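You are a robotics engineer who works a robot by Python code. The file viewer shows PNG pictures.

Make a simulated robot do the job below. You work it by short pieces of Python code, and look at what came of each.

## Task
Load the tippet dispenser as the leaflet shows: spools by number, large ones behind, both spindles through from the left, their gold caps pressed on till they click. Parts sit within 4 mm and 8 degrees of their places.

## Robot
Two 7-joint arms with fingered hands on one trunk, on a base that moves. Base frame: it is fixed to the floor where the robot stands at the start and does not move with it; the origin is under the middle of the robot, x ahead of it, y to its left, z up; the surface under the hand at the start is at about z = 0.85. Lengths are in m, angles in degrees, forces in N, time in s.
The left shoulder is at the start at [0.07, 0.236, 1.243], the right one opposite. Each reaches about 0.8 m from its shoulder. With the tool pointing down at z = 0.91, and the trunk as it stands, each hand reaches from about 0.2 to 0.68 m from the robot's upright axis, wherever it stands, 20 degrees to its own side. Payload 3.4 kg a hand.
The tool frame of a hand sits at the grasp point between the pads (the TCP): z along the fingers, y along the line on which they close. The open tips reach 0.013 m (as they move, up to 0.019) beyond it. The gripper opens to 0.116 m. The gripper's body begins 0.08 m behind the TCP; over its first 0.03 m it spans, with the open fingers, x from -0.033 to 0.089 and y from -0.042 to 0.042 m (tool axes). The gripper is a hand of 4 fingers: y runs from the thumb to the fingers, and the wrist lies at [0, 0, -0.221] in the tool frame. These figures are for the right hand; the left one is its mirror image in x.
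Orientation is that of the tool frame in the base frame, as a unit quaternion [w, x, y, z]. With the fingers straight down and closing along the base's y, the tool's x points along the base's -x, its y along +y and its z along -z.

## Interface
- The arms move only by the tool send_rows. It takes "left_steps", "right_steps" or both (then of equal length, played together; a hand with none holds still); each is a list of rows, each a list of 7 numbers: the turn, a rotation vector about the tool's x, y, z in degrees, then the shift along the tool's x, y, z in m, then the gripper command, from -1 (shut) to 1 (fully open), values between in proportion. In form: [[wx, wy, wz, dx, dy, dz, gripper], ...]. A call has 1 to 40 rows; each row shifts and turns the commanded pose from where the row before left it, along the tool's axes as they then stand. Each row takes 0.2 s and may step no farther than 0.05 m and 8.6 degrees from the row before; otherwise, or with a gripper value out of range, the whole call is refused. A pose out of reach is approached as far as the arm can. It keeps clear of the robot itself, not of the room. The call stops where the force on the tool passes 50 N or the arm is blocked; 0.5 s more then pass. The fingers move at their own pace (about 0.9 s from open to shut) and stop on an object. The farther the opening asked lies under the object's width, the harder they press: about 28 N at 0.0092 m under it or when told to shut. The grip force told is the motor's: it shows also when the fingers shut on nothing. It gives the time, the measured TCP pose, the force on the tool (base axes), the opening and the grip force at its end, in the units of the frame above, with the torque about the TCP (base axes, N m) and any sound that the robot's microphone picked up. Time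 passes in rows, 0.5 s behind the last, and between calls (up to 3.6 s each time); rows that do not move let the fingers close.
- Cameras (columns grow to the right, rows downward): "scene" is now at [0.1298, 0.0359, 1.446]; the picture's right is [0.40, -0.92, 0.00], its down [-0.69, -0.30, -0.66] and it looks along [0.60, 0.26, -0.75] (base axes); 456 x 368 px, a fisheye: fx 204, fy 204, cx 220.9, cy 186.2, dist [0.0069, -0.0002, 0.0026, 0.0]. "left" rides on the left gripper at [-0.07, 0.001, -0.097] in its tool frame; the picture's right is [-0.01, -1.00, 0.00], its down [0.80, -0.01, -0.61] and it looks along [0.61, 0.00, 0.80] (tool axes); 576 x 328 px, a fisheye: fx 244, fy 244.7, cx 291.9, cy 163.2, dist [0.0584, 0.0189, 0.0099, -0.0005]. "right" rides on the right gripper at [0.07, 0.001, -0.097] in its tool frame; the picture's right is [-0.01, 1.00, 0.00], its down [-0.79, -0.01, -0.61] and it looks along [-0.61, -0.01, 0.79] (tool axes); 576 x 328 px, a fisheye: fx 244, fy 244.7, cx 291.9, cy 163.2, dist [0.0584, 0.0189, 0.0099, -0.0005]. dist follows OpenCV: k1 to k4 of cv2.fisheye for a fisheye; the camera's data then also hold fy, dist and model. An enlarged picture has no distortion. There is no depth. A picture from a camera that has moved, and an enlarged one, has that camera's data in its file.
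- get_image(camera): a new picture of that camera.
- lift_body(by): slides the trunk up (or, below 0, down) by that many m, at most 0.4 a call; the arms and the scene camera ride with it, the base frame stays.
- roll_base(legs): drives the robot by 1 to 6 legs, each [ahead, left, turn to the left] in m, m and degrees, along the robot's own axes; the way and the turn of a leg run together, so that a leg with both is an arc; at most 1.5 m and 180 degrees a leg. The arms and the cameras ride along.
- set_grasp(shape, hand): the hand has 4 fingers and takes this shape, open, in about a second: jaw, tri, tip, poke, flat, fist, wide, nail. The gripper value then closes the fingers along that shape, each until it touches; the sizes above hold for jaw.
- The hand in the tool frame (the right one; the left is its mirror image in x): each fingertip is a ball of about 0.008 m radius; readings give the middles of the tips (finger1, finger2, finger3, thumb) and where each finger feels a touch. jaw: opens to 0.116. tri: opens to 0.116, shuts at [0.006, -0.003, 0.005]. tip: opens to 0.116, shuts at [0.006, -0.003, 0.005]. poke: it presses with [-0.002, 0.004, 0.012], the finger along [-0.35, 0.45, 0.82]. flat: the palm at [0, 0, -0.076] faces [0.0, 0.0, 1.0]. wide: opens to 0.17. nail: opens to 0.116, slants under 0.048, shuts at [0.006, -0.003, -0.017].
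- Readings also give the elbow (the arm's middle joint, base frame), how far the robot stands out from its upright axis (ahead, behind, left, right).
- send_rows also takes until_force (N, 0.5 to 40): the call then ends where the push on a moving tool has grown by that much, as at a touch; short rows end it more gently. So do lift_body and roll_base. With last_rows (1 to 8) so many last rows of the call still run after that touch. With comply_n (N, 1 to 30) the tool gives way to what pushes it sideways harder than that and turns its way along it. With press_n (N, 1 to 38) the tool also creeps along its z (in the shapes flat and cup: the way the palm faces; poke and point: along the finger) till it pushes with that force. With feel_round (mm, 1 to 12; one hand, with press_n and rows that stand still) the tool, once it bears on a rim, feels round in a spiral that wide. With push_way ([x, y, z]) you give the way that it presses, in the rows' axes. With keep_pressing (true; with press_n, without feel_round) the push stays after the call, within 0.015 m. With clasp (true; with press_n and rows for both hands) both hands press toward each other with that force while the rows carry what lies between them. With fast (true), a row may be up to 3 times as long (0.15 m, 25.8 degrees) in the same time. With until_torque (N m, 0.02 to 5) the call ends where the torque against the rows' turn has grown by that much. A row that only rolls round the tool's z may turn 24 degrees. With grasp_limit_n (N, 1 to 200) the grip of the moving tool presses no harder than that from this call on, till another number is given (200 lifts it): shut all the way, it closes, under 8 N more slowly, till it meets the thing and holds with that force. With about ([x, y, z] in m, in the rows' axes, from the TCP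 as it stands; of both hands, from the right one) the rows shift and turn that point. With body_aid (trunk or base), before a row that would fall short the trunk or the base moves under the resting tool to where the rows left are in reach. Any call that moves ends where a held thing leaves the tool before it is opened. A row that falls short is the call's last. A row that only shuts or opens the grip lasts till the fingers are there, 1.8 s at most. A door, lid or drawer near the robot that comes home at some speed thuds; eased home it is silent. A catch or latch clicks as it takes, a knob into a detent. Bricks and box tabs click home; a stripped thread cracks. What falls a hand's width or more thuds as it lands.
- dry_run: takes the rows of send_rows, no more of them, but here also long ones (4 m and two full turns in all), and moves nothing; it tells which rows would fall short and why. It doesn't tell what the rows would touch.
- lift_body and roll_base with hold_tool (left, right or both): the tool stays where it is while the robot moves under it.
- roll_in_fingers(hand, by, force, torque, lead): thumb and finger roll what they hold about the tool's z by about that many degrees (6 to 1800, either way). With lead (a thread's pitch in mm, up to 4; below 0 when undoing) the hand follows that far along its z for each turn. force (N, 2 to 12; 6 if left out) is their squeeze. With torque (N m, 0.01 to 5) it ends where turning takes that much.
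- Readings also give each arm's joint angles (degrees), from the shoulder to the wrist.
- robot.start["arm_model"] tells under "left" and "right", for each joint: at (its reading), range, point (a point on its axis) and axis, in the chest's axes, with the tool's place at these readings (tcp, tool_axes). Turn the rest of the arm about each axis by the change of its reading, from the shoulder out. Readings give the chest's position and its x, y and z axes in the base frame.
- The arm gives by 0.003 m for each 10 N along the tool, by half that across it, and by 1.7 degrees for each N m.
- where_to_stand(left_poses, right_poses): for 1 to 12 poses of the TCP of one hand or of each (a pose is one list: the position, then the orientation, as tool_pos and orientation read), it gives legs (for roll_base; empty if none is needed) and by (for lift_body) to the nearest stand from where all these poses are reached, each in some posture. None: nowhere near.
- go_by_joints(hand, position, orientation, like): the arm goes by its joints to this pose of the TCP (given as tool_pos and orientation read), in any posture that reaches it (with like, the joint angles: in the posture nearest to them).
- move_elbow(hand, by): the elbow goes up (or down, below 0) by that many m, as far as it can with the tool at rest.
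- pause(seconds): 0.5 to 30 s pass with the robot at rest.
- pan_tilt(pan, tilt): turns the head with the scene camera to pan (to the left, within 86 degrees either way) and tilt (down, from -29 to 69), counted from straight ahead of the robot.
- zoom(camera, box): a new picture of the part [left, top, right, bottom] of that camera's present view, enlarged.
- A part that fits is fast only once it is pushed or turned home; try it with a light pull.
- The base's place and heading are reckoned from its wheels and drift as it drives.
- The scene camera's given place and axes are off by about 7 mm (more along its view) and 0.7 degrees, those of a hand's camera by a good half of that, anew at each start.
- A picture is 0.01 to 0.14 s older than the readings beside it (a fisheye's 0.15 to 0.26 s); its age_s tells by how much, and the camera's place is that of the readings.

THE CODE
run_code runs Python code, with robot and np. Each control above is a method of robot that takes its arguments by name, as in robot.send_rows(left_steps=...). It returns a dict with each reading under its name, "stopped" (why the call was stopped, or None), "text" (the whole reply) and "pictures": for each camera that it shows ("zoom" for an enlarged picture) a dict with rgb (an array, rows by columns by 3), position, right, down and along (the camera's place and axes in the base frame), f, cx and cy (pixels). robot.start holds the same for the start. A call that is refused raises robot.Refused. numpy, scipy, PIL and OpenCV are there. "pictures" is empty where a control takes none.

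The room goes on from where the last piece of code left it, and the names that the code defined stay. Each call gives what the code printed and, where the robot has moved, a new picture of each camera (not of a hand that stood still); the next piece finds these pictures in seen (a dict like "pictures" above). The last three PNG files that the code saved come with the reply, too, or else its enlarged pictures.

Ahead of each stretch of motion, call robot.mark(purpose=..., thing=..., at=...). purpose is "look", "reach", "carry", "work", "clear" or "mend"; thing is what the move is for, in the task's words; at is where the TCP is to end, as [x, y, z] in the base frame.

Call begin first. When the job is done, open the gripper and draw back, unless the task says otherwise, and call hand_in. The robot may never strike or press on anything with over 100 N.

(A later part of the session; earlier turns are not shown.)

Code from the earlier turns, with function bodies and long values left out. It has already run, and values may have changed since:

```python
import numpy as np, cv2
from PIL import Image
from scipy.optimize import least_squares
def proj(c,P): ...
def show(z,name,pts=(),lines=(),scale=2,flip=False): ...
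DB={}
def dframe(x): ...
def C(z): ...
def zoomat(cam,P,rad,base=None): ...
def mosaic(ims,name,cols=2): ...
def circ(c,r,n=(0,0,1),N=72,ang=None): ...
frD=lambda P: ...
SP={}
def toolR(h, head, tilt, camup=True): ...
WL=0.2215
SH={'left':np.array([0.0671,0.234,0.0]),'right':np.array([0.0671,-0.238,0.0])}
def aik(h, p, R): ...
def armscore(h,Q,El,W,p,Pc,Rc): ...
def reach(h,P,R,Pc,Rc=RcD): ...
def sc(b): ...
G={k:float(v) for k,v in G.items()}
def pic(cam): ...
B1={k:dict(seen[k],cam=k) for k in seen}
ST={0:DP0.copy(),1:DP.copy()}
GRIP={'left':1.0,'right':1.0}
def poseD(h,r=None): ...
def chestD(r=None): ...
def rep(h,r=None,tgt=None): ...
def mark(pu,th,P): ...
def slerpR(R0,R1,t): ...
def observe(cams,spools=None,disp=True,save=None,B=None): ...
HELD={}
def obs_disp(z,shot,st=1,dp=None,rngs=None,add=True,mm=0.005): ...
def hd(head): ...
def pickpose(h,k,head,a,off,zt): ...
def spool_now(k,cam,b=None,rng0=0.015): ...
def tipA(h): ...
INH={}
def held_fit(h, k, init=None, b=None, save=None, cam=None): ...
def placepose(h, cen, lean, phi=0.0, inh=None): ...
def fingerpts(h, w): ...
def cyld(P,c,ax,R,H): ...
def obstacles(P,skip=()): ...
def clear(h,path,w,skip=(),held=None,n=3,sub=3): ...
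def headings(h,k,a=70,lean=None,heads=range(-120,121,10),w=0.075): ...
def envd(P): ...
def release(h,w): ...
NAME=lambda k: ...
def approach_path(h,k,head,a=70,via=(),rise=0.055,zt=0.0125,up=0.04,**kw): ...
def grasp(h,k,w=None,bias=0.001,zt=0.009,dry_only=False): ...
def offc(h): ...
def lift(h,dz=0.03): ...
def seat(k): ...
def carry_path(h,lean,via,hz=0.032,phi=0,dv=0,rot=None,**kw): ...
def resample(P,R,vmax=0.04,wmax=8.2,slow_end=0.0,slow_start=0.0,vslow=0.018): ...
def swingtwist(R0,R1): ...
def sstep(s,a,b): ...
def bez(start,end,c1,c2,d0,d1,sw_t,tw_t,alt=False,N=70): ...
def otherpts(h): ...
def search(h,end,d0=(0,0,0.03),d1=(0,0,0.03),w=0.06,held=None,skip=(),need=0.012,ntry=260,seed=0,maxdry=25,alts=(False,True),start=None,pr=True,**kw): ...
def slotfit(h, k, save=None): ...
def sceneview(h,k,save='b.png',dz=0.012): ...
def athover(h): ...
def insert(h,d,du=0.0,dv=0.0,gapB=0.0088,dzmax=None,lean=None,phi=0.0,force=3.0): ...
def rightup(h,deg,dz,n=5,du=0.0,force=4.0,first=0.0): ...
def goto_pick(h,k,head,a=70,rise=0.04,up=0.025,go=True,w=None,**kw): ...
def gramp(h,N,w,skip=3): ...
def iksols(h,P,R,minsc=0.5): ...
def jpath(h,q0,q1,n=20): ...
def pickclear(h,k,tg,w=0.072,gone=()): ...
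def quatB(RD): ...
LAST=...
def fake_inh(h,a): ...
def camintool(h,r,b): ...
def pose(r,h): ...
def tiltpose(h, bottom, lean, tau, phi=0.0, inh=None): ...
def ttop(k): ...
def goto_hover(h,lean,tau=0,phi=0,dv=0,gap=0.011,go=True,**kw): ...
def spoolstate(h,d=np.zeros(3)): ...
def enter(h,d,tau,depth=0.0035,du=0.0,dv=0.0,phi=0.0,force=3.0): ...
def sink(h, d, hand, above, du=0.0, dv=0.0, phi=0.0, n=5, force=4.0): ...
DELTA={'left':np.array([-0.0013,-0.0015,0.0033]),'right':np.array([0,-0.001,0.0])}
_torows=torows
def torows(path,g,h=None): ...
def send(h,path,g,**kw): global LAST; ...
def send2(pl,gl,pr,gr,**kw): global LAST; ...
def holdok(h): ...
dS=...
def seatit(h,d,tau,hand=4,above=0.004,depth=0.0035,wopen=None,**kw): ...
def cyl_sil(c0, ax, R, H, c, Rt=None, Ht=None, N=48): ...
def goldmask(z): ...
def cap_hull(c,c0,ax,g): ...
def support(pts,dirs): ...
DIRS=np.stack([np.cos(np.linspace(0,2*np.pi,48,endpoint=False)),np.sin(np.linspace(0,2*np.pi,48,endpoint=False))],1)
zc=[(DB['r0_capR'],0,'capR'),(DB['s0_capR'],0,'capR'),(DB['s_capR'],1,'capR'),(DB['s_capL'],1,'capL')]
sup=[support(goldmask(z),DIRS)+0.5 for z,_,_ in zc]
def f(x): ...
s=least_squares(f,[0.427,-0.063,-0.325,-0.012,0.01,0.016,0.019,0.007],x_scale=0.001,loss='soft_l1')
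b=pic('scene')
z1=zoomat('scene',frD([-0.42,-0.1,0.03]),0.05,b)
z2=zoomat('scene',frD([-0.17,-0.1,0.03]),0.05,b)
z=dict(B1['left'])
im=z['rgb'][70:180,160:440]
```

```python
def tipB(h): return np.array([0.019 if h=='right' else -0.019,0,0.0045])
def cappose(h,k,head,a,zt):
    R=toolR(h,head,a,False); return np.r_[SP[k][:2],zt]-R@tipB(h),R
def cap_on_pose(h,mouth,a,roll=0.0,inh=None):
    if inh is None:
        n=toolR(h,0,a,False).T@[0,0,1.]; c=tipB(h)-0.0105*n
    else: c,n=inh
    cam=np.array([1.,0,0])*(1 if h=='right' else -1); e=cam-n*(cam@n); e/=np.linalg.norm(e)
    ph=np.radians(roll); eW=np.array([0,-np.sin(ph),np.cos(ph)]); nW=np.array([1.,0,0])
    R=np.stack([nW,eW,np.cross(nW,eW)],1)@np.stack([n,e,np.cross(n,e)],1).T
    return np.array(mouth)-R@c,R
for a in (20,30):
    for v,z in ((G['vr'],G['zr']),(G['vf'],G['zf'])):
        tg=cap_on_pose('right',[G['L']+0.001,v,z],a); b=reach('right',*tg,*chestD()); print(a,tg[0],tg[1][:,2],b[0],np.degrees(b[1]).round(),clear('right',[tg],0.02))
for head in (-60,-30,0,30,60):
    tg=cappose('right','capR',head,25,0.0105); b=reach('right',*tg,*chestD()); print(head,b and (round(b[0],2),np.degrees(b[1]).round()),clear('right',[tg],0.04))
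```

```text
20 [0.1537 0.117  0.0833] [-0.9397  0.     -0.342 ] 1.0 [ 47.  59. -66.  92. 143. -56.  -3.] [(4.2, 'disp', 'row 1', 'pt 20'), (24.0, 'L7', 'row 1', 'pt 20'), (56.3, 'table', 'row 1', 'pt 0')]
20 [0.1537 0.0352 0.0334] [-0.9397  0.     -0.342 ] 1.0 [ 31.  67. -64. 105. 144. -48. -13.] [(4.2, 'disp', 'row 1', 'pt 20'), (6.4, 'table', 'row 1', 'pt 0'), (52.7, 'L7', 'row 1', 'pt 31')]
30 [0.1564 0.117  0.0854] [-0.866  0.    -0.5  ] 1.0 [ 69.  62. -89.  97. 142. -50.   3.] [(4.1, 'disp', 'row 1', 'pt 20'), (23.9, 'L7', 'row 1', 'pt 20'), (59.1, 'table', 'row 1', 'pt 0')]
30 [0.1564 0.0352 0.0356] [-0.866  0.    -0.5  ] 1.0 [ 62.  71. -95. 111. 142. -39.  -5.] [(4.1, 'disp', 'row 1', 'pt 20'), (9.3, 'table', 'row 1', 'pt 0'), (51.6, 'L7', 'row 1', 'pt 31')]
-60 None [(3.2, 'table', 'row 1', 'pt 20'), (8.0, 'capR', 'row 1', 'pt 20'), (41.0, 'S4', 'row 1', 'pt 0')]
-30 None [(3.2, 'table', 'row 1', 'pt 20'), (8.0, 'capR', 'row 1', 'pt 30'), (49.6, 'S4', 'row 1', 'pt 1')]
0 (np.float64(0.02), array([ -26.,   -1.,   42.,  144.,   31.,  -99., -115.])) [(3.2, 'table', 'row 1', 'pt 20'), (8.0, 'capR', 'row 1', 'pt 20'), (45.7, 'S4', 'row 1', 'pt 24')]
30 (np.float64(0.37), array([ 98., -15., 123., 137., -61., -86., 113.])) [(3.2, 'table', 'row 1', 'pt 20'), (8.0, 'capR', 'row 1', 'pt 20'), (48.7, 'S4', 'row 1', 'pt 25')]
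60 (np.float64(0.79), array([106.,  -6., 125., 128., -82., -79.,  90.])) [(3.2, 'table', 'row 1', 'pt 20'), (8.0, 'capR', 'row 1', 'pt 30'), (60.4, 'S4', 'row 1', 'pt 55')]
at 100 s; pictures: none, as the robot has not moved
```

```python
tg=cappose('right','capR',70,25,0.04)
path=search('right',tg,d0=(0,0,0.04),d1=(0,0,0.01),w=0.07,vmax=0.045,wmax=8.3,slow_end=0.02,slow_start=0.02)
if path:
    mark('reach','gold cap',cappose('right','capR',70,25,0.0105)[0]); send('right',path,gramp('right',len(path)-1,0.036))
mark('reach',NAME('L3'),poseD('left')[0])
if grasp('left','L3',bias=-0.0005,zt=0.0088):
    lift('left',0.02)
    if holdok('left'): dS=goto_hover('left',+1,tau=8)
```

```text
path ok: 15 rows, 0.55 m (direct 0.47), alt False, 49 cands, 0 dry fails [(6.0, 'L2', 'row 1', 'pt 10'), (9.0, 'disp', 'row 1', 'pt 20'), (20.9, 'L1', 'row 1', 'pt 0')]
right P[ 0.4066 -0.0595  0.0544] open 0.0356 grip 0.0 F[0.4 0.5 0.8] err mm [-3.8 -2.5  2.3] deg [ 0.1  -0.13 -0.04]
   q [105.2, 123.2, -118.0, 129.3, 96.5, -72.2, -155.5] elbow [ 0.513 -0.392  0.299] stopped None t 104.8 []
seen [-0.1639  0.2783  0.0138] map [-0.1659  0.277   0.014 ] dz 0.5 e 0.20 n 128
shift mm [-2.9  0.6 -7.7]
left P[-0.1623  0.2783  0.0287] open 0.0544 grip 0.1 F[0.6 0.1 3. ] err mm [-1.1 -1.7  0.8] deg [ 0.09  0.08 -0.06]
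   q [46.6, 44.8, -59.2, 61.9, 136.5, -45.7, 1.3] elbow [-0.378 -0.11   0.211] stopped None t 106.8 [('left_touch', [None, [0.0216, 0.0347, 0.0091], [0.0196, -0.0331, 0.0083], None])]
held L3 c [20.4 -1.1  5.1] n [-0.919 -0.002 -0.394] a 66.8 side -0.1 e 0.21 n 129
touch ok True [[-0.0191, 0.0341, 0.0035], [0.0195, 0.0364, 0.0055], [0.0182, -0.0366, 0.0048], [-0.0186, -0.0351, 0.0051]]
centre past the tips by -0.7 mm; tips off mid-plane 1.4 mm
left P[-0.1638  0.279   0.048 ] open 0.0544 grip 0.0 F[-0.3 -0.4 -0.2] err mm [-1.6  0.7 -0.8] deg [-0.02  0.05 -0.02]
   q [47.8, 47.1, -59.4, 65.6, 135.3, -45.1, 5.0] elbow [-0.383 -0.114  0.219] stopped None t 107.9 [('left_touch', [None, [0.0184, 0.0296, 0.0039], [0.0173, -0.0287, 0.0064], None])]
held L3 c [20.4 -0.3  5.1] n [-0.925  0.001 -0.38 ] a 67.7 side 0.0 e 0.21 n 129
centre past the tips by -0.4 mm; tips off mid-plane 1.2 mm
path ok: 14 rows, 0.33 m (direct 0.25), alt False, 98 cands, 0 dry fails [(9.9, 'disp', 'row 14', 'pt 71'), (13.1, 'L2', 'row 14', 'pt 68'), (14.1, 'L5', 'row 14', 'pt 0')]
left P[0.0056 0.1174 0.1298] open 0.0539 grip 0.1 F[ 0.1  0.8 -0.3] err mm [ 3.6  0.1 -0.8] deg [-0.15 -0.12 -0.05]
   q [97.5, 10.2, -98.3, 83.3, 93.9, -97.6, 71.9] elbow [-0.224 -0.005  0.376] stopped None t 111.9 [('left_touch', [None, [0.019, 0.0294, 0.0042], [0.0175, -0.0284, 0.0055], None])]
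held L3 c [20.3 -0.7  5.6] n [-0.921 -0.003 -0.39 ] a 67.1 side -0.1 e 0.22 n 128
centre past the tips by -0.7 mm; tips off mid-plane 2.3 mm
spool-seat mm [-0.6 -0.4 29.8] n [ 0.988 -0.004  0.152]
slot offset by hand cam mm [-0.9 -1.6 -0.1] rot deg [ 0.19  0.2  -0.02] e 0.28 n 46
at 112 s; pictures: scene, right, left, a.png, b.png
```

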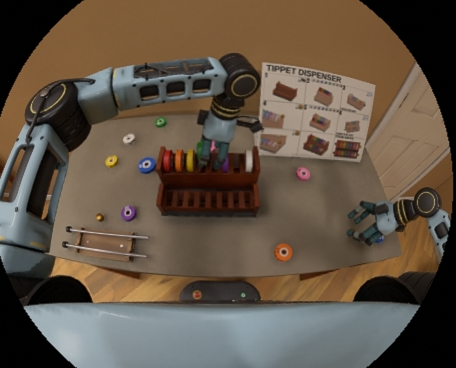

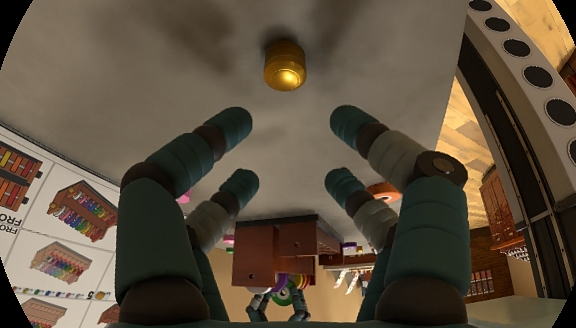

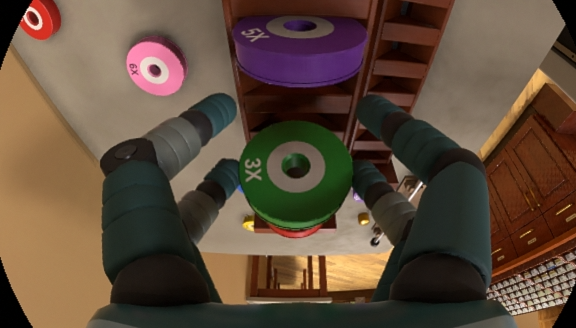

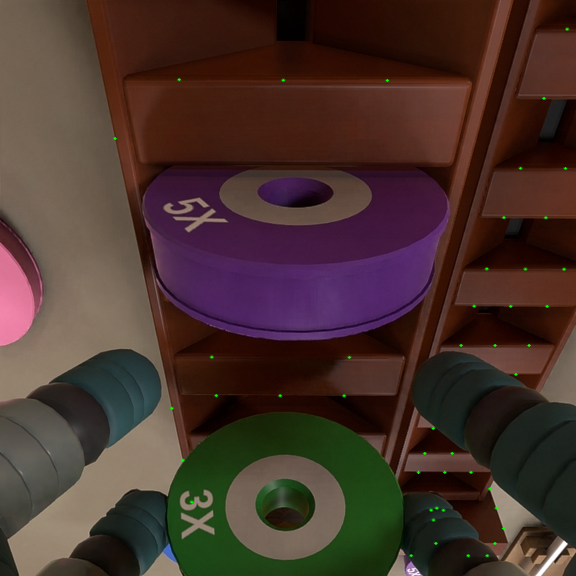

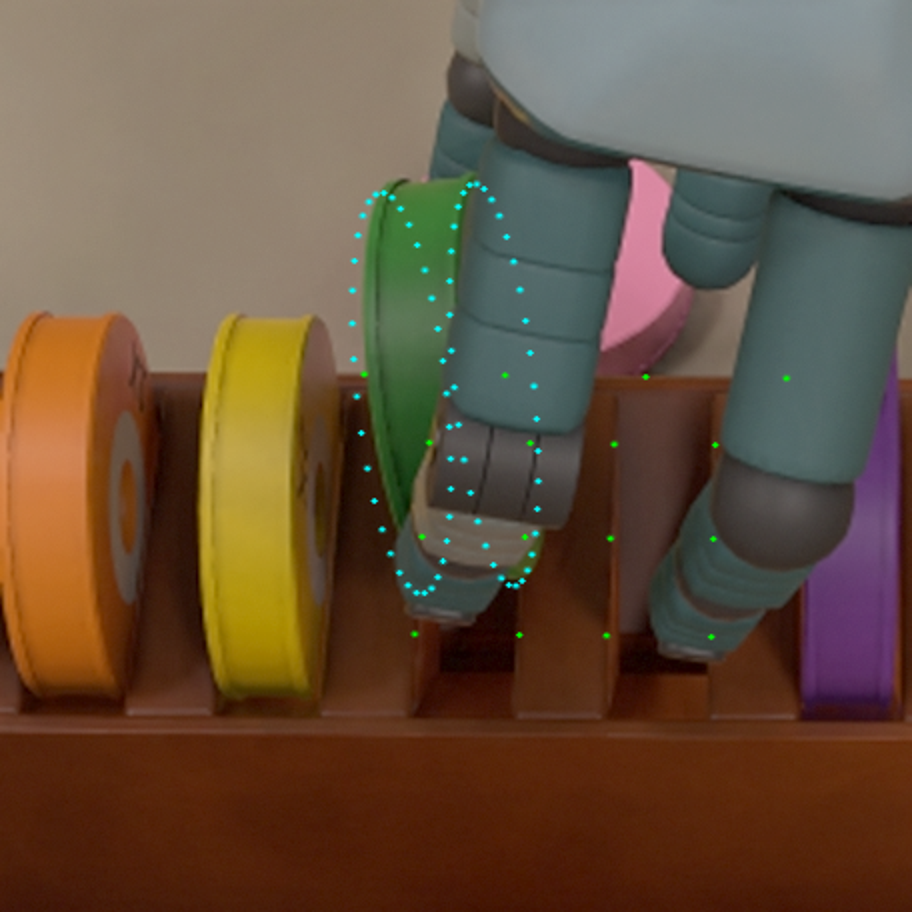

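```python
if seatit('left',dS[0],8,du=-0.0004):
    for head,a in [(-70,71),(-60,70),(-50,68)]:
        print(head,a,pickclear('left','L4',pickpose('left','L4',head,a,0,0.009)))
        path=goto_pick('left','L4',head,a=a,rise=0.04)
        if path: break
```

```text
bottom: du 4.8 dv 1.2 above trough 9.8 | centre over seat 29.9 du 0.3 | tilt 8.7 yaw -0.2 | hand tilt 14.2
clear [(8.3, 'disp', 'row 1', 'pt 10'), (11.9, 'L5', 'row 1', 'pt 11')]
left P[0.0005 0.1172 0.1145] open 0.0539 grip 0.0 F[0.5 1.1 0. ] err mm [-0.5  1.  -0.8] deg [0.2  0.22 0.17]
   q [96.3, 10.2, -99.5, 83.6, 92.4, -96.9, 72.6] elbow [-0.221 -0.004  0.367] stopped None t 113.4 [('left_touch', [None, [0.0182, 0.0291, 0.0042], [0.0178, -0.0295, 0.0046], None])]
held L3 c [20.3 -1.2  5.6] n [-0.917 -0.003 -0.399] a 66.5 side -0.2 e 0.22 n 121
centre past the tips by 0.1 mm; tips off mid-plane 2.1 mm
bottom: du -0.5 dv 0.6 above trough -5.2 | centre over seat 14.9 du -4.8 | tilt 8.4 yaw 0.1 | hand tilt 15.1
clear [(3.5, 'disp', 'row 5', 'pt 10'), (7.6, 'L5', 'row 5', 'pt 10')]
left P[0.0041 0.1164 0.1075] open 0.0539 grip 0.0 F[-1.   0.4  0.5] err mm [-0.5  0.6  0.5] deg [-0.08  0.05 -0.04]
   q [94.7, 18.2, -97.3, 90.3, 93.0, -88.1, 71.9] elbow [-0.257 -0.007  0.361] stopped None t 114.8 [('left_touch', [None, [0.0187, 0.0306, 0.0031], [0.0183, -0.029, 0.006], None])]
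held L3 c [20.6 -0.6  5.3] n [-0.986  0.005 -0.169] a 80.3 side 0.3 e 0.23 n 109
bottom: du 1.9 dv 0.3 above trough -16.1 | centre over seat 4.1 du -1.0 | tilt 5.7 yaw 0.5 | hand tilt 4.0
left P[0.0045 0.1164 0.1076] open 0.0692 grip 0.1 F[-0.2 -0.1  0. ] err mm [0.4 0.  0.1] deg [-0.   -0.05 -0.01]
   q [94.7, 18.2, -97.3, 90.3, 93.1, -88.0, 71.9] elbow [-0.257 -0.007  0.361] stopped None t 115.7 []
-70 71 (24, 'S2')
path ok: 14 rows, 0.38 m (direct 0.23), alt False, 75 cands, 0 dry fails [(5.8, 'table', 'row 14', 'pt 30'), (6.5, 'L4', 'row 14', 'pt 20'), (6.8, 'L3', 'row 1', 'pt 30')]
left P[-0.2082  0.1719  0.0316] open 0.0696 grip 0.0 F[ 1.  -0.2  1. ] err mm [-1.1 -1.3 -1.2] deg [ 0.09 -0.32  0.11]
   q [40.5, 63.0, -66.3, 75.3, 159.0, -54.5, -18.8] elbow [-0.432 -0.174  0.24 ] stopped None t 119.7 []
at 120 s; pictures: scene, left, a.png, b.png
```

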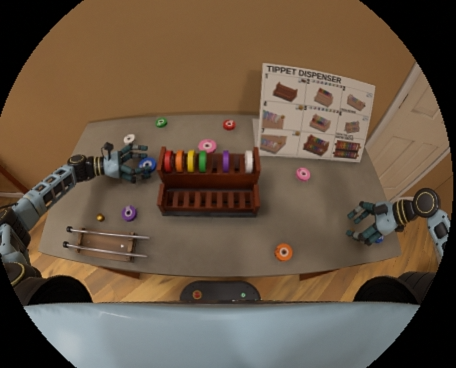

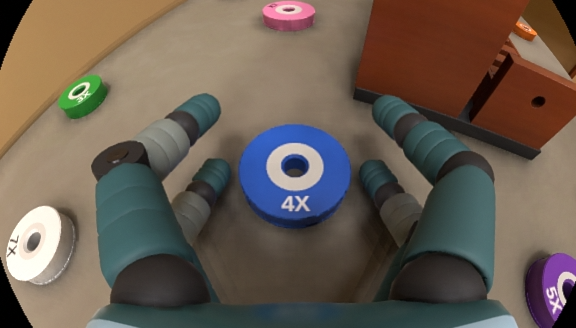

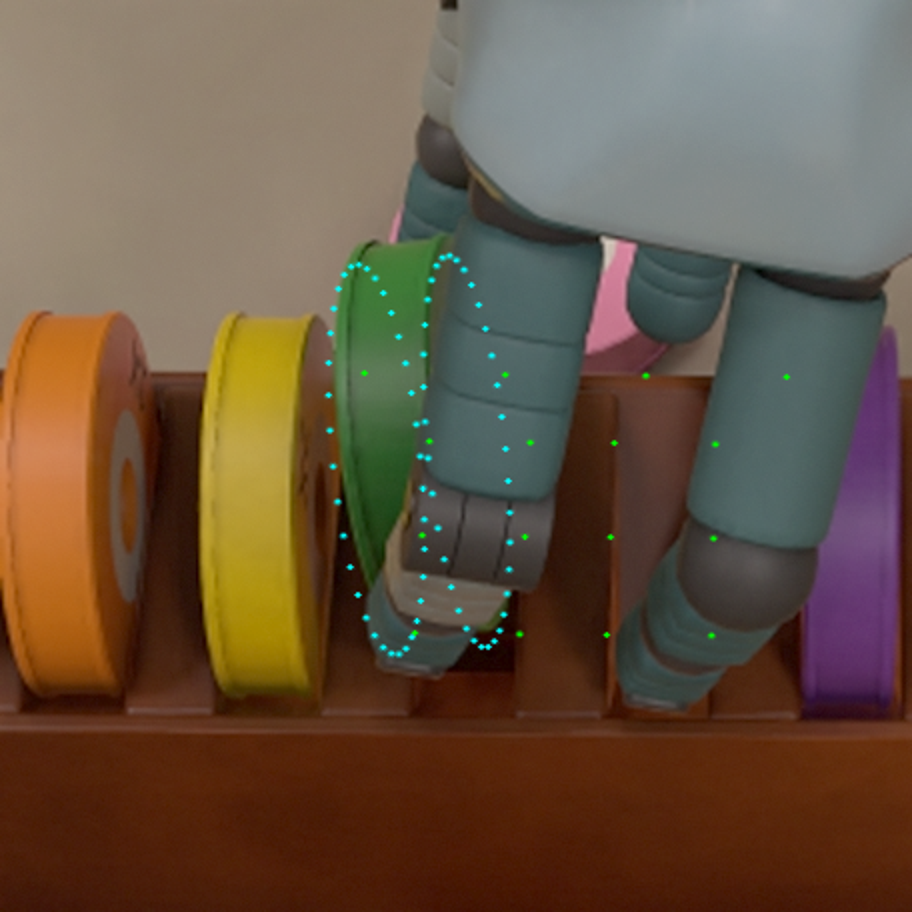

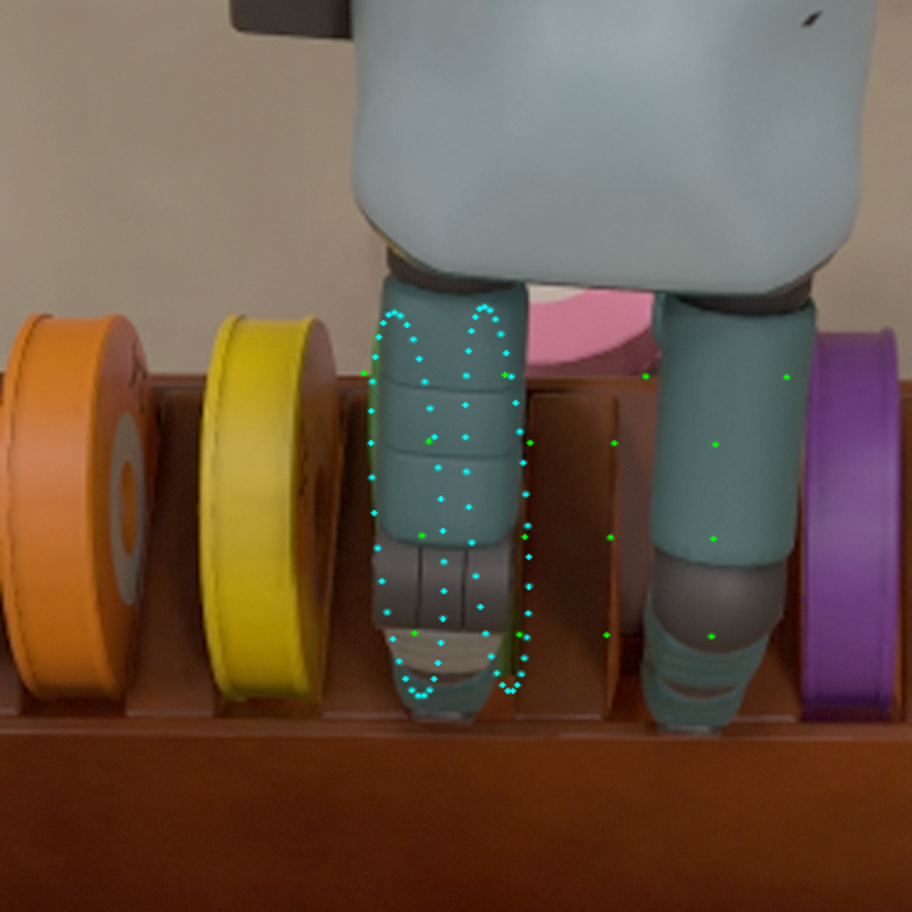

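```python
if grasp('left','L4',bias=-0.001,zt=0.0095):
    lift('left',0.02)
    if holdok('left'): dS=goto_hover('left',+1,tau=13)
```

```text
seen [-0.2075  0.1719  0.0138] map [-0.2092  0.1724  0.014 ] dz 1.0 e 0.44 n 134
shift mm [ 1.8  0.3 -2.8]
left P[-0.2057  0.1715  0.0301] open 0.0546 grip 0.1 F[-0.4 -0.3  1.2] err mm [ 0.8 -0.7  1.2] deg [-0.05 -0.07 -0.06]
   q [38.7, 62.4, -63.4, 75.4, 157.0, -54.6, -17.6] elbow [-0.434 -0.173  0.233] stopped None t 121.5 [('left_touch', [None, [0.0192, 0.0306, 0.0041], [0.0181, -0.0305, 0.0051], None])]
held L4 c [21.6 -0.6  3.6] n [-0.952 -0.003 -0.307] a 72.2 side -0.2 e 0.25 n 130
touch ok True [[-0.0191, 0.0344, 0.0036], [0.0194, 0.0378, 0.0056], [0.0192, -0.0376, 0.005], [-0.0193, -0.0346, 0.0049]]
centre past the tips by -2.3 mm; tips off mid-plane 1.6 mm
left P[-0.2081  0.1724  0.0501] open 0.0545 grip 0.1 F[ 0.2 -0.5 -1.1] err mm [-2.4  0.9  0. ] deg [-0.01  0.04  0.12]
   q [37.3, 64.3, -59.4, 78.9, 154.5, -54.3, -13.7] elbow [-0.438 -0.18   0.241] stopped None t 122.4 [('left_touch', [None, [0.0191, 0.03, 0.0038], [0.0178, -0.0299, 0.0046], None])]
held L4 c [22.  -0.4  3.9] n [-0.95  -0.002 -0.313] a 71.7 side -0.1 e 0.27 n 124
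centre past the tips by -1.9 mm; tips off mid-plane 3.1 mm
path ok: 14 rows, 0.39 m (direct 0.26), alt False, 50 cands, 0 dry fails [(6.2, 'L5', 'row 14', 'pt 0'), (9.8, 'disp', 'row 14', 'pt 71'), (11.4, 'L3', 'row 14', 'pt 68')]
left P[0.034  0.1168 0.1326] open 0.0541 grip 0.0 F[-0.9 -0.3 -0.5] err mm [ 3.4 -0.6  0.5] deg [-0.11  0.28 -0.17]
   q [86.8, 11.1, -83.6, 83.8, 84.5, -100.7, 72.0] elbow [-0.228 -0.002  0.329] stopped None t 126.2 [('left_touch', [None, [0.0188, 0.03, 0.0038], [0.0181, -0.0304, 0.0063], None])]
held L4 c [21.8 -0.6  4.7] n [-0.945 -0.001 -0.327] a 70.9 side -0.0 e 0.24 n 111
centre past the tips by -1.4 mm; tips off mid-plane 3.3 mm
spool-seat mm [-3.1 -0.8 30.5] n [ 0.972 -0.001  0.234]
slot offset by hand cam mm [-2.  -2.  -1.5] rot deg [-0.1   0.39  0.22] e 0.25 n 32
at 126 s; pictures: scene, left, a.png, b.png
```

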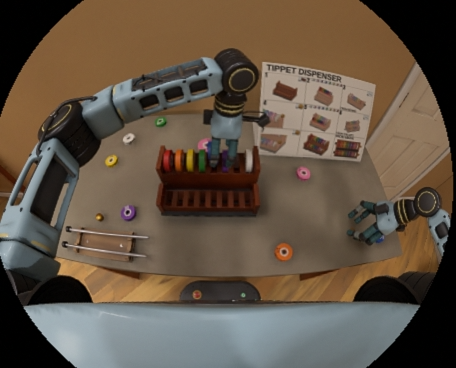

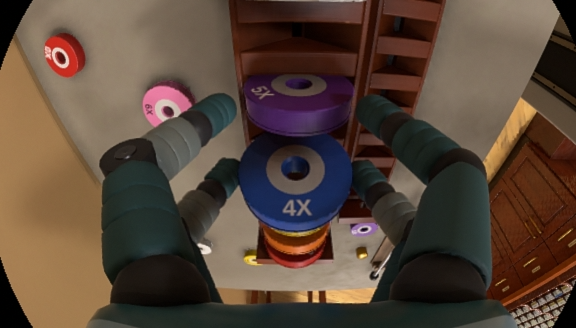

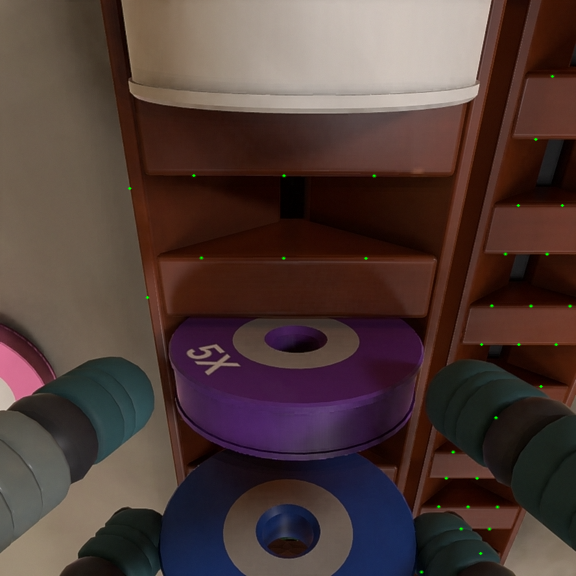

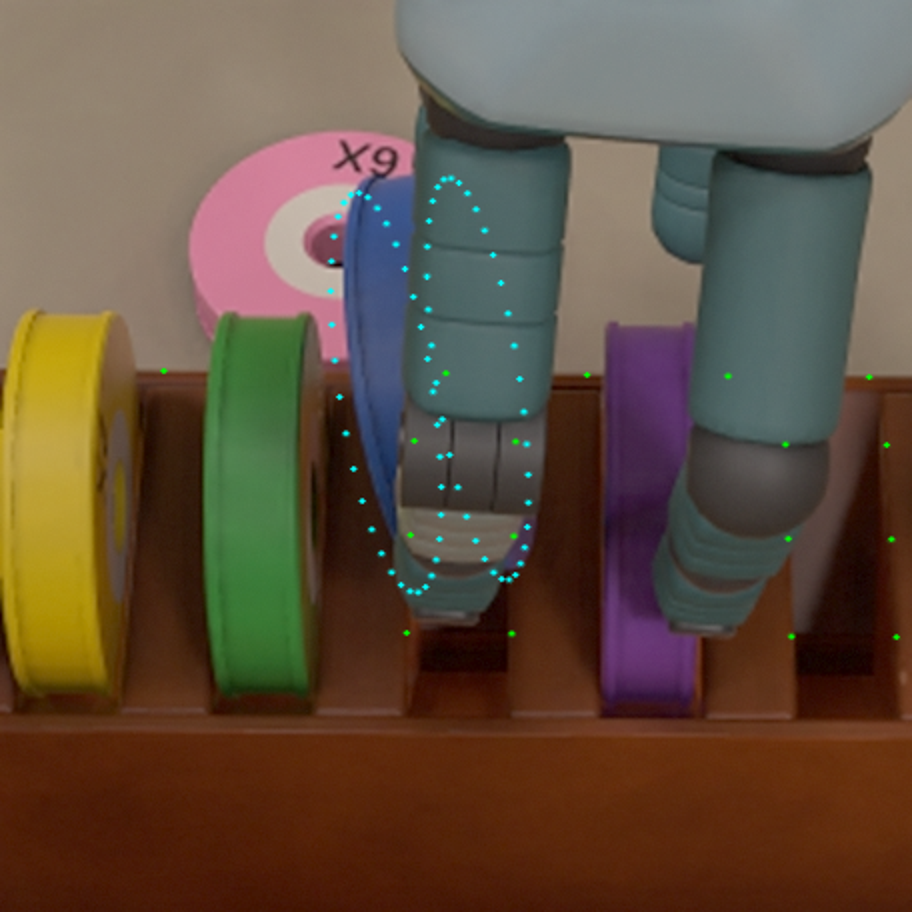

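```python
ok=seatit('left',dS[0],13,hand=-10,above=0.004,depth=0.003,du=-0.0002)
if ok: headings('left','L6',a=68,heads=range(-110,-59,5))
```

```text
bottom: du 5.8 dv 1.3 above trough 12.4 | centre over seat 31.9 du -1.1 | tilt 13.6 yaw -0.0 | hand tilt 5.5
clear [(-2.5, 'L5', 'row 1', 'pt 10'), (10.9, 'L3', 'row 1', 'pt 30')]
left P[0.0286 0.1169 0.1148] open 0.0544 grip 0.0 F[ 0.4 -1.1  0.4] err mm [-0.2  1.4 -0.7] deg [ 0.35 -0.11 -0.15]
   q [85.2, 12.2, -84.9, 85.4, 82.8, -99.4, 72.3] elbow [-0.232 -0.001  0.321] stopped None t 127.7 [('left_touch', [None, [0.0189, 0.03, 0.0029], [0.0174, -0.0291, 0.0063], [-0.0191, -0.0275, 0.0067]])]
held L4 c [21.7 -0.3  4.3] n [-0.929 -0.003 -0.369] a 68.3 side -0.2 e 0.24 n 103
centre past the tips by -0.8 mm; tips off mid-plane 2.4 mm
bottom: du 1.6 dv 1.7 above trough -4.7 | centre over seat 14.6 du -6.3 | tilt 15.7 yaw -0.4 | hand tilt 6.0
clear [(-3.9, 'L5', 'row 5', 'pt 10'), (3.5, 'disp', 'row 5', 'pt 30')]
left P[0.0325 0.113  0.1092] open 0.0548 grip 0.0 F[0.3 2.1 2.6] err mm [-0.8 -1.3  0.4] deg [0.05 0.06 0.17]
   q [79.5, 23.2, -79.9, 95.1, 83.7, -87.1, 70.5] elbow [-0.286 -0.017  0.297] stopped None t 129.9 [('left_touch', [[-0.0192, 0.0299, 0.0064], [0.0181, 0.0292, 0.0034], [0.0195, -0.0282, 0.0058], None])]
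held L4 c [21.1 -0.3  2.4] n [-0.998 -0.001  0.07 ] a 94.0 side -0.0 e 0.26 n 117
bottom: du 2.1 dv -2.2 above trough -15.2 | centre over seat 5.0 du -0.9 | tilt 5.9 yaw -0.0 | hand tilt -9.9
left P[0.0338 0.1128 0.1089] open 0.0684 grip 0.0 F[-0.7 -0.2 -0.7] err mm [ 1.4 -0.3 -0.3] deg [-0.02  0.01 -0.05]
   q [79.4, 23.2, -80.0, 95.1, 83.7, -87.1, 70.5] elbow [-0.286 -0.017  0.297] stopped None t 131.0 []
-90 reach 0.5 1.0 clear 34 disp rot 58 [ 54.   2.  -0.  24.  70. -87. -12.]
-85 reach 1.0 1.0 clear 30 disp rot 58 [ 46.  11. -23.  41.  92. -77.  -2.]
-80 reach 0.8 0.9 clear 27 disp rot 59 [ 38.   7. -10.  52.  80. -77.   4.]
-75 reach 0.4 0.5 clear 24 disp rot 60 [ 33.   1.   0.  60.  68. -78.   8.]
at 131 s; pictures: scene, left, a.png, b.png
```

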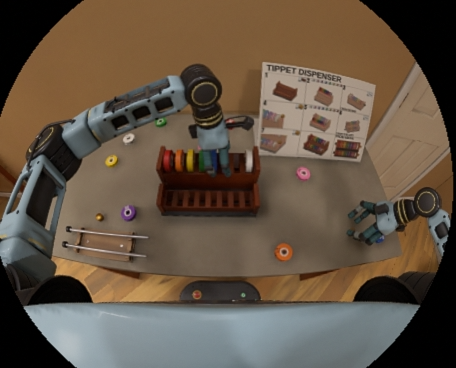

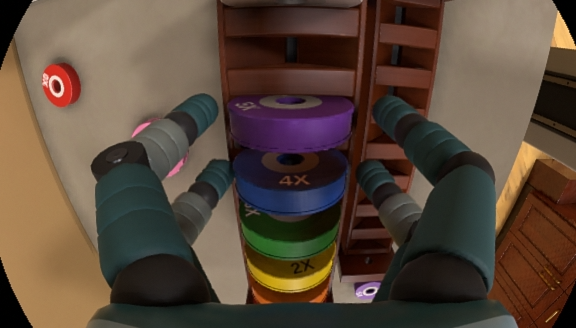

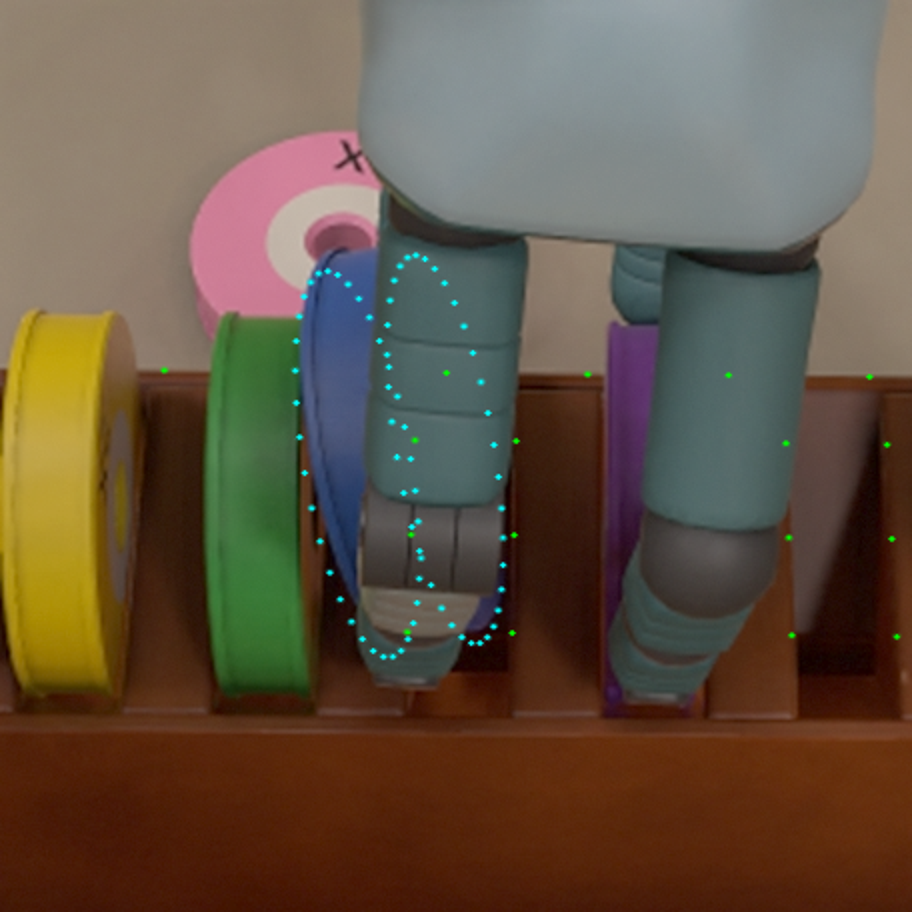

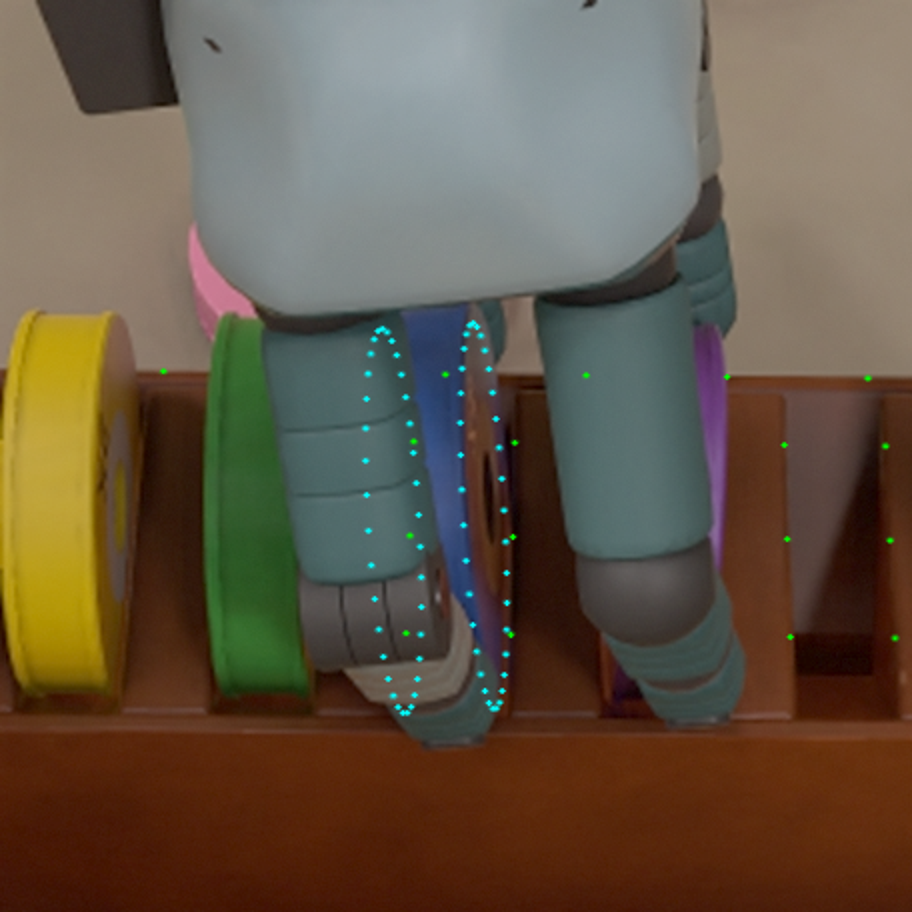

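```python
for head,a in [(-83,68),(-80,66),(-78,64)]:
    tg=pickpose('left','L6',head,a,0,0.009); Pc,Rc=chestD(); Q,El,W=aik('left',Rc.T@(tg[0]-Pc),Rc.T@tg[1]); c_,mg=armscore('left',Q,El,W,Rc.T@(tg[0]-Pc),Pc,Rc); m=(mg>0)&(Q[:,5]<0)&(Q[:,4]>0)
    print(head,a,pickclear('left','L6',tg),'arm clear range',c_[m].min(),c_[m].max())
    path=goto_pick('left','L6',head,a=a,rise=0.04)
    if path: break
z=zoomat('scene',frD([0,0.1,0.09]),0.15,pic('scene')); show(z,'a.png')
```

```text
-83 68 (29, 'disp') arm clear range -0.007405020786057891 0.032953808690098424
path ok: 12 rows, 0.30 m (direct 0.16), alt False, 97 cands, 0 dry fails [(2.7, 'L4', 'row 1', 'pt 30'), (4.3, 'L5', 'row 1', 'pt 10'), (5.8, 'table', 'row 12', 'pt 20')]
left P[-0.0138  0.2532  0.032 ] open 0.0690 grip 0.1 F[ 0.5  0.1 -0.4] err mm [-3.1  1.9 -0.7] deg [-0.28  0.14 -0.14]
   q [49.4, 20.4, -47.4, 46.1, 116.4, -66.2, -1.3] elbow [-0.279 -0.066  0.186] stopped None t 134.7 []
at 135 s; pictures: scene, left, a.png
```

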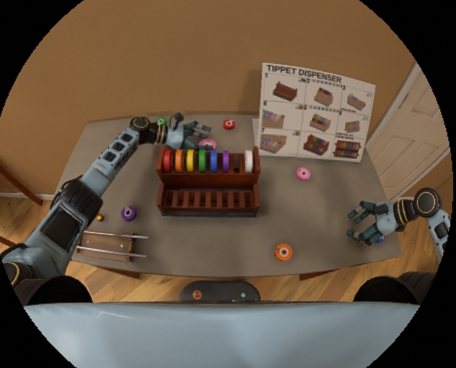

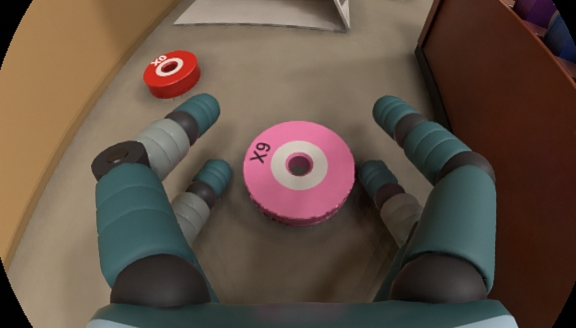

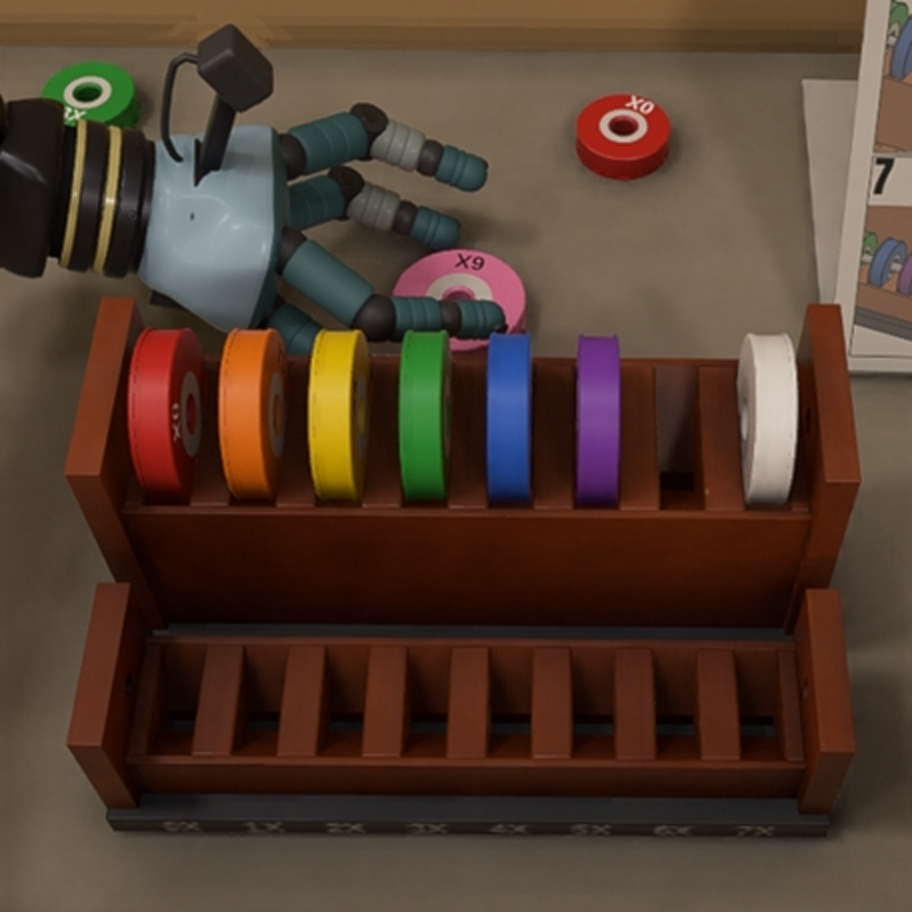

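```python
def forearm_clear(h,path,gams=(0,45)):
    Pc,Rc=chestD(); S=Pc+Rc@SH[h]; side=np.array([-1.,0,0]) if h=='left' else np.array([1.,0,0]); out=[]
    for p,R in path:
        W=p-R[:,2]*WL; w=W-S; d=np.linalg.norm(w); w/=d; a=(0.275**2-0.305**2+d*d)/(2*d); r=np.sqrt(max(0.275**2-a*a,0)); m=9
        for g in np.radians(gams):
            e=side*np.cos(g)+np.array([0,0,-np.sin(g)]); e-=w*(e@w); e/=np.linalg.norm(e); E=S+a*w+r*e
            F=np.linspace(E,W,8); m=min(m,(envd(F)-0.05).min())
        out.append(m)
    return np.array(out)
if grasp('left','L6',bias=-0.001,zt=0.0095):
    lift('left',0.03)
    if holdok('left'):
        path=goto_hover('left',-1,tau=14,go=False)
        if path: print((forearm_clear('left',path)*1000).round(0)); print(np.array([p for p,_ in path]).round(3)[::3])
```

```text
seen [-0.0127  0.2506  0.0138] map [-0.0139  0.2509  0.014 ] dz 1.3 e 0.34 n 123
shift mm [ 3.3 -2.3 -3.3]
left P[-0.0107  0.2493  0.0287] open 0.0542 grip 0.2 F[-0.3  0.2  0.9] err mm [-0.3 -1.6 -0. ] deg [ 0.08 -0.15  0.07]
   q [48.6, 20.6, -47.4, 47.3, 116.2, -65.5, -1.0] elbow [-0.278 -0.066  0.184] stopped None t 136.6 [('left_touch', [None, [0.0199, 0.0298, 0.0051], [0.0174, -0.0296, 0.0041], None])]
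held L6 c [20.4 -0.3  5.6] n [-0.931 -0.001 -0.365] a 68.6 side -0.1 e 0.22 n 125
touch ok True [[-0.0186, 0.0342, 0.0056], [0.0193, 0.0363, 0.0053], [0.0188, -0.036, 0.005], [-0.0187, -0.035, 0.0054]]
centre past the tips by -0.1 mm; tips off mid-plane 1.4 mm
left P[-0.0123  0.2486  0.0598] open 0.0546 grip 0.0 F[0.2 0.1 0.5] err mm [-1.6 -0.8  1.1] deg [-0.04  0.24  0.06]
   q [49.9, 24.6, -49.8, 54.9, 117.6, -63.8, 4.7] elbow [-0.293 -0.068  0.191] stopped None t 137.5 [('left_touch', [None, [0.0189, 0.0298, 0.0039], [0.0176, -0.0276, 0.0048], None])]
held L6 c [20.8 -0.9  5.2] n [-0.937  0.004 -0.349] a 69.6 side 0.2 e 0.27 n 119
centre past the tips by 0.0 mm; tips off mid-plane 2.2 mm
path ok: 27 rows, 0.24 m (direct 0.17), alt True, 116 cands, 3 dry fails [(6.3, 'L5', 'row 27', 'pt 0'), (9.8, 'disp', 'row 27', 'pt 71'), (11.0, 'L7', 'row 27', 'pt 74')]
[ 45.  48.  52.  57.  63.  69.  75.  82.  88.  93.  96.  99. 102. 105. 106. 107. 108. 110. 111. 110. 110. 109. 109. 107. 104.  99.  93.  91.]
[[-0.012  0.249  0.06 ]
 [-0.01   0.243  0.095]
 [-0.004  0.23   0.117]
 [ 0.002  0.216  0.132]
 [ 0.01   0.201  0.144]
 [ 0.018  0.184  0.154]
 [ 0.028  0.167  0.162]
 [ 0.039  0.148  0.168]
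 [ 0.055  0.124  0.167]
 [ 0.061  0.116  0.133]]
at 138 s; pictures: scene, left, 611_zoom.png, 615_zoom.png, 619_zoom.png
```

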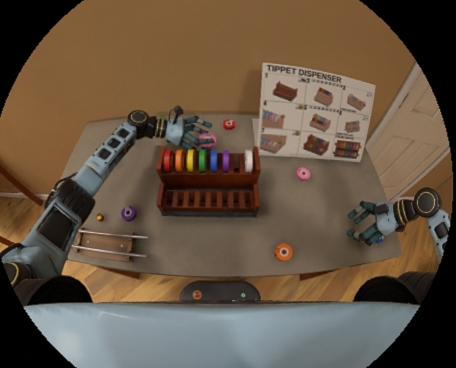

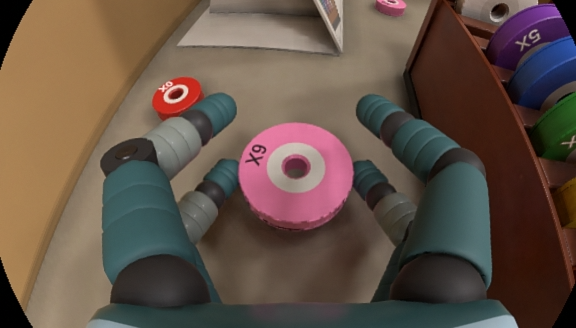

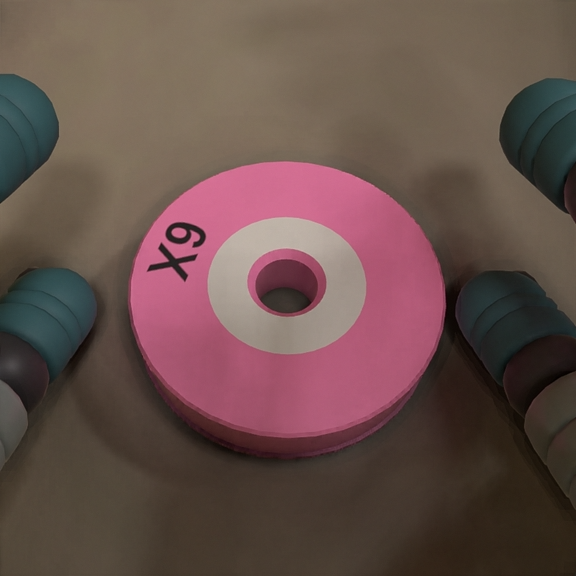

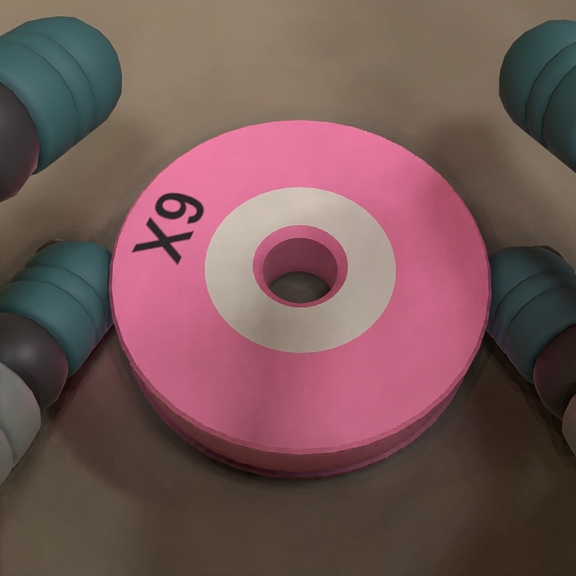

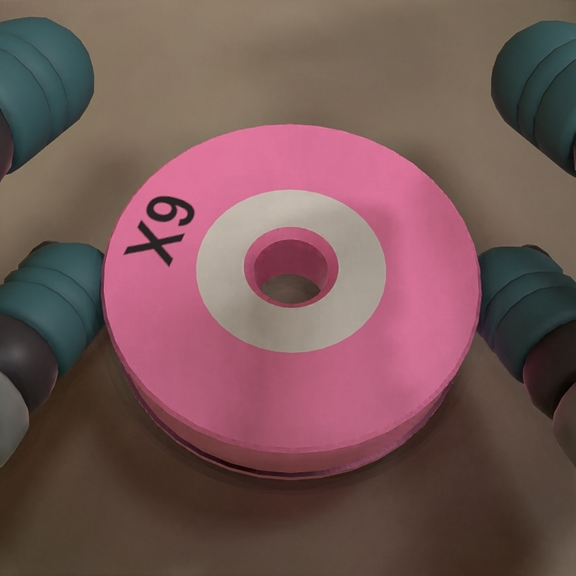

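```python
mark('carry',NAME('L6'),path[-1][0]+[0,0,-0.028]); send('left',path,GRIP['left']); dS=athover('left')
z=zoomat('left',frD([0.04,0.04,0.04]),0.08,pic('left')); o=obs_disp(z,'x',add=False); print(o[:3]); Image.fromarray(o[3]).save('c.png')
```

```text
left P[0.0635 0.1173 0.1325] open 0.0539 grip 0.1 F[-0.3  0.1  0.4] err mm [ 2.9  1.  -0.4] deg [-0.05  0.01 -0.02]
   q [81.2, 13.3, -77.3, 87.2, 82.7, -93.8, -108.1] elbow [-0.235 -0.007  0.307] stopped None t 143.4 [('left_touch', [None, [0.019, 0.0289, 0.0042], [0.0178, -0.0286, 0.0052], None])]
held L6 c [20.8 -0.5  5.8] n [-0.933 -0.004 -0.361] a 68.9 side -0.2 e 0.24 n 129
centre past the tips by 0.5 mm; tips off mid-plane 2.0 mm
spool-seat mm [10.1  0.7 29.4] n [-0.967  0.008  0.254]
slot offset by hand cam mm [-0.6  2.  -2. ] rot deg [-0.16  0.01  0.12] e 0.29 n 34
(array([-0.0005,  0.0014, -0.0012,  0.    ,  0.0004,  0.0003]), np.float64(0.2963760921177801), 41)
at 143 s; pictures: scene, left, a.png, b.png, c.png
```

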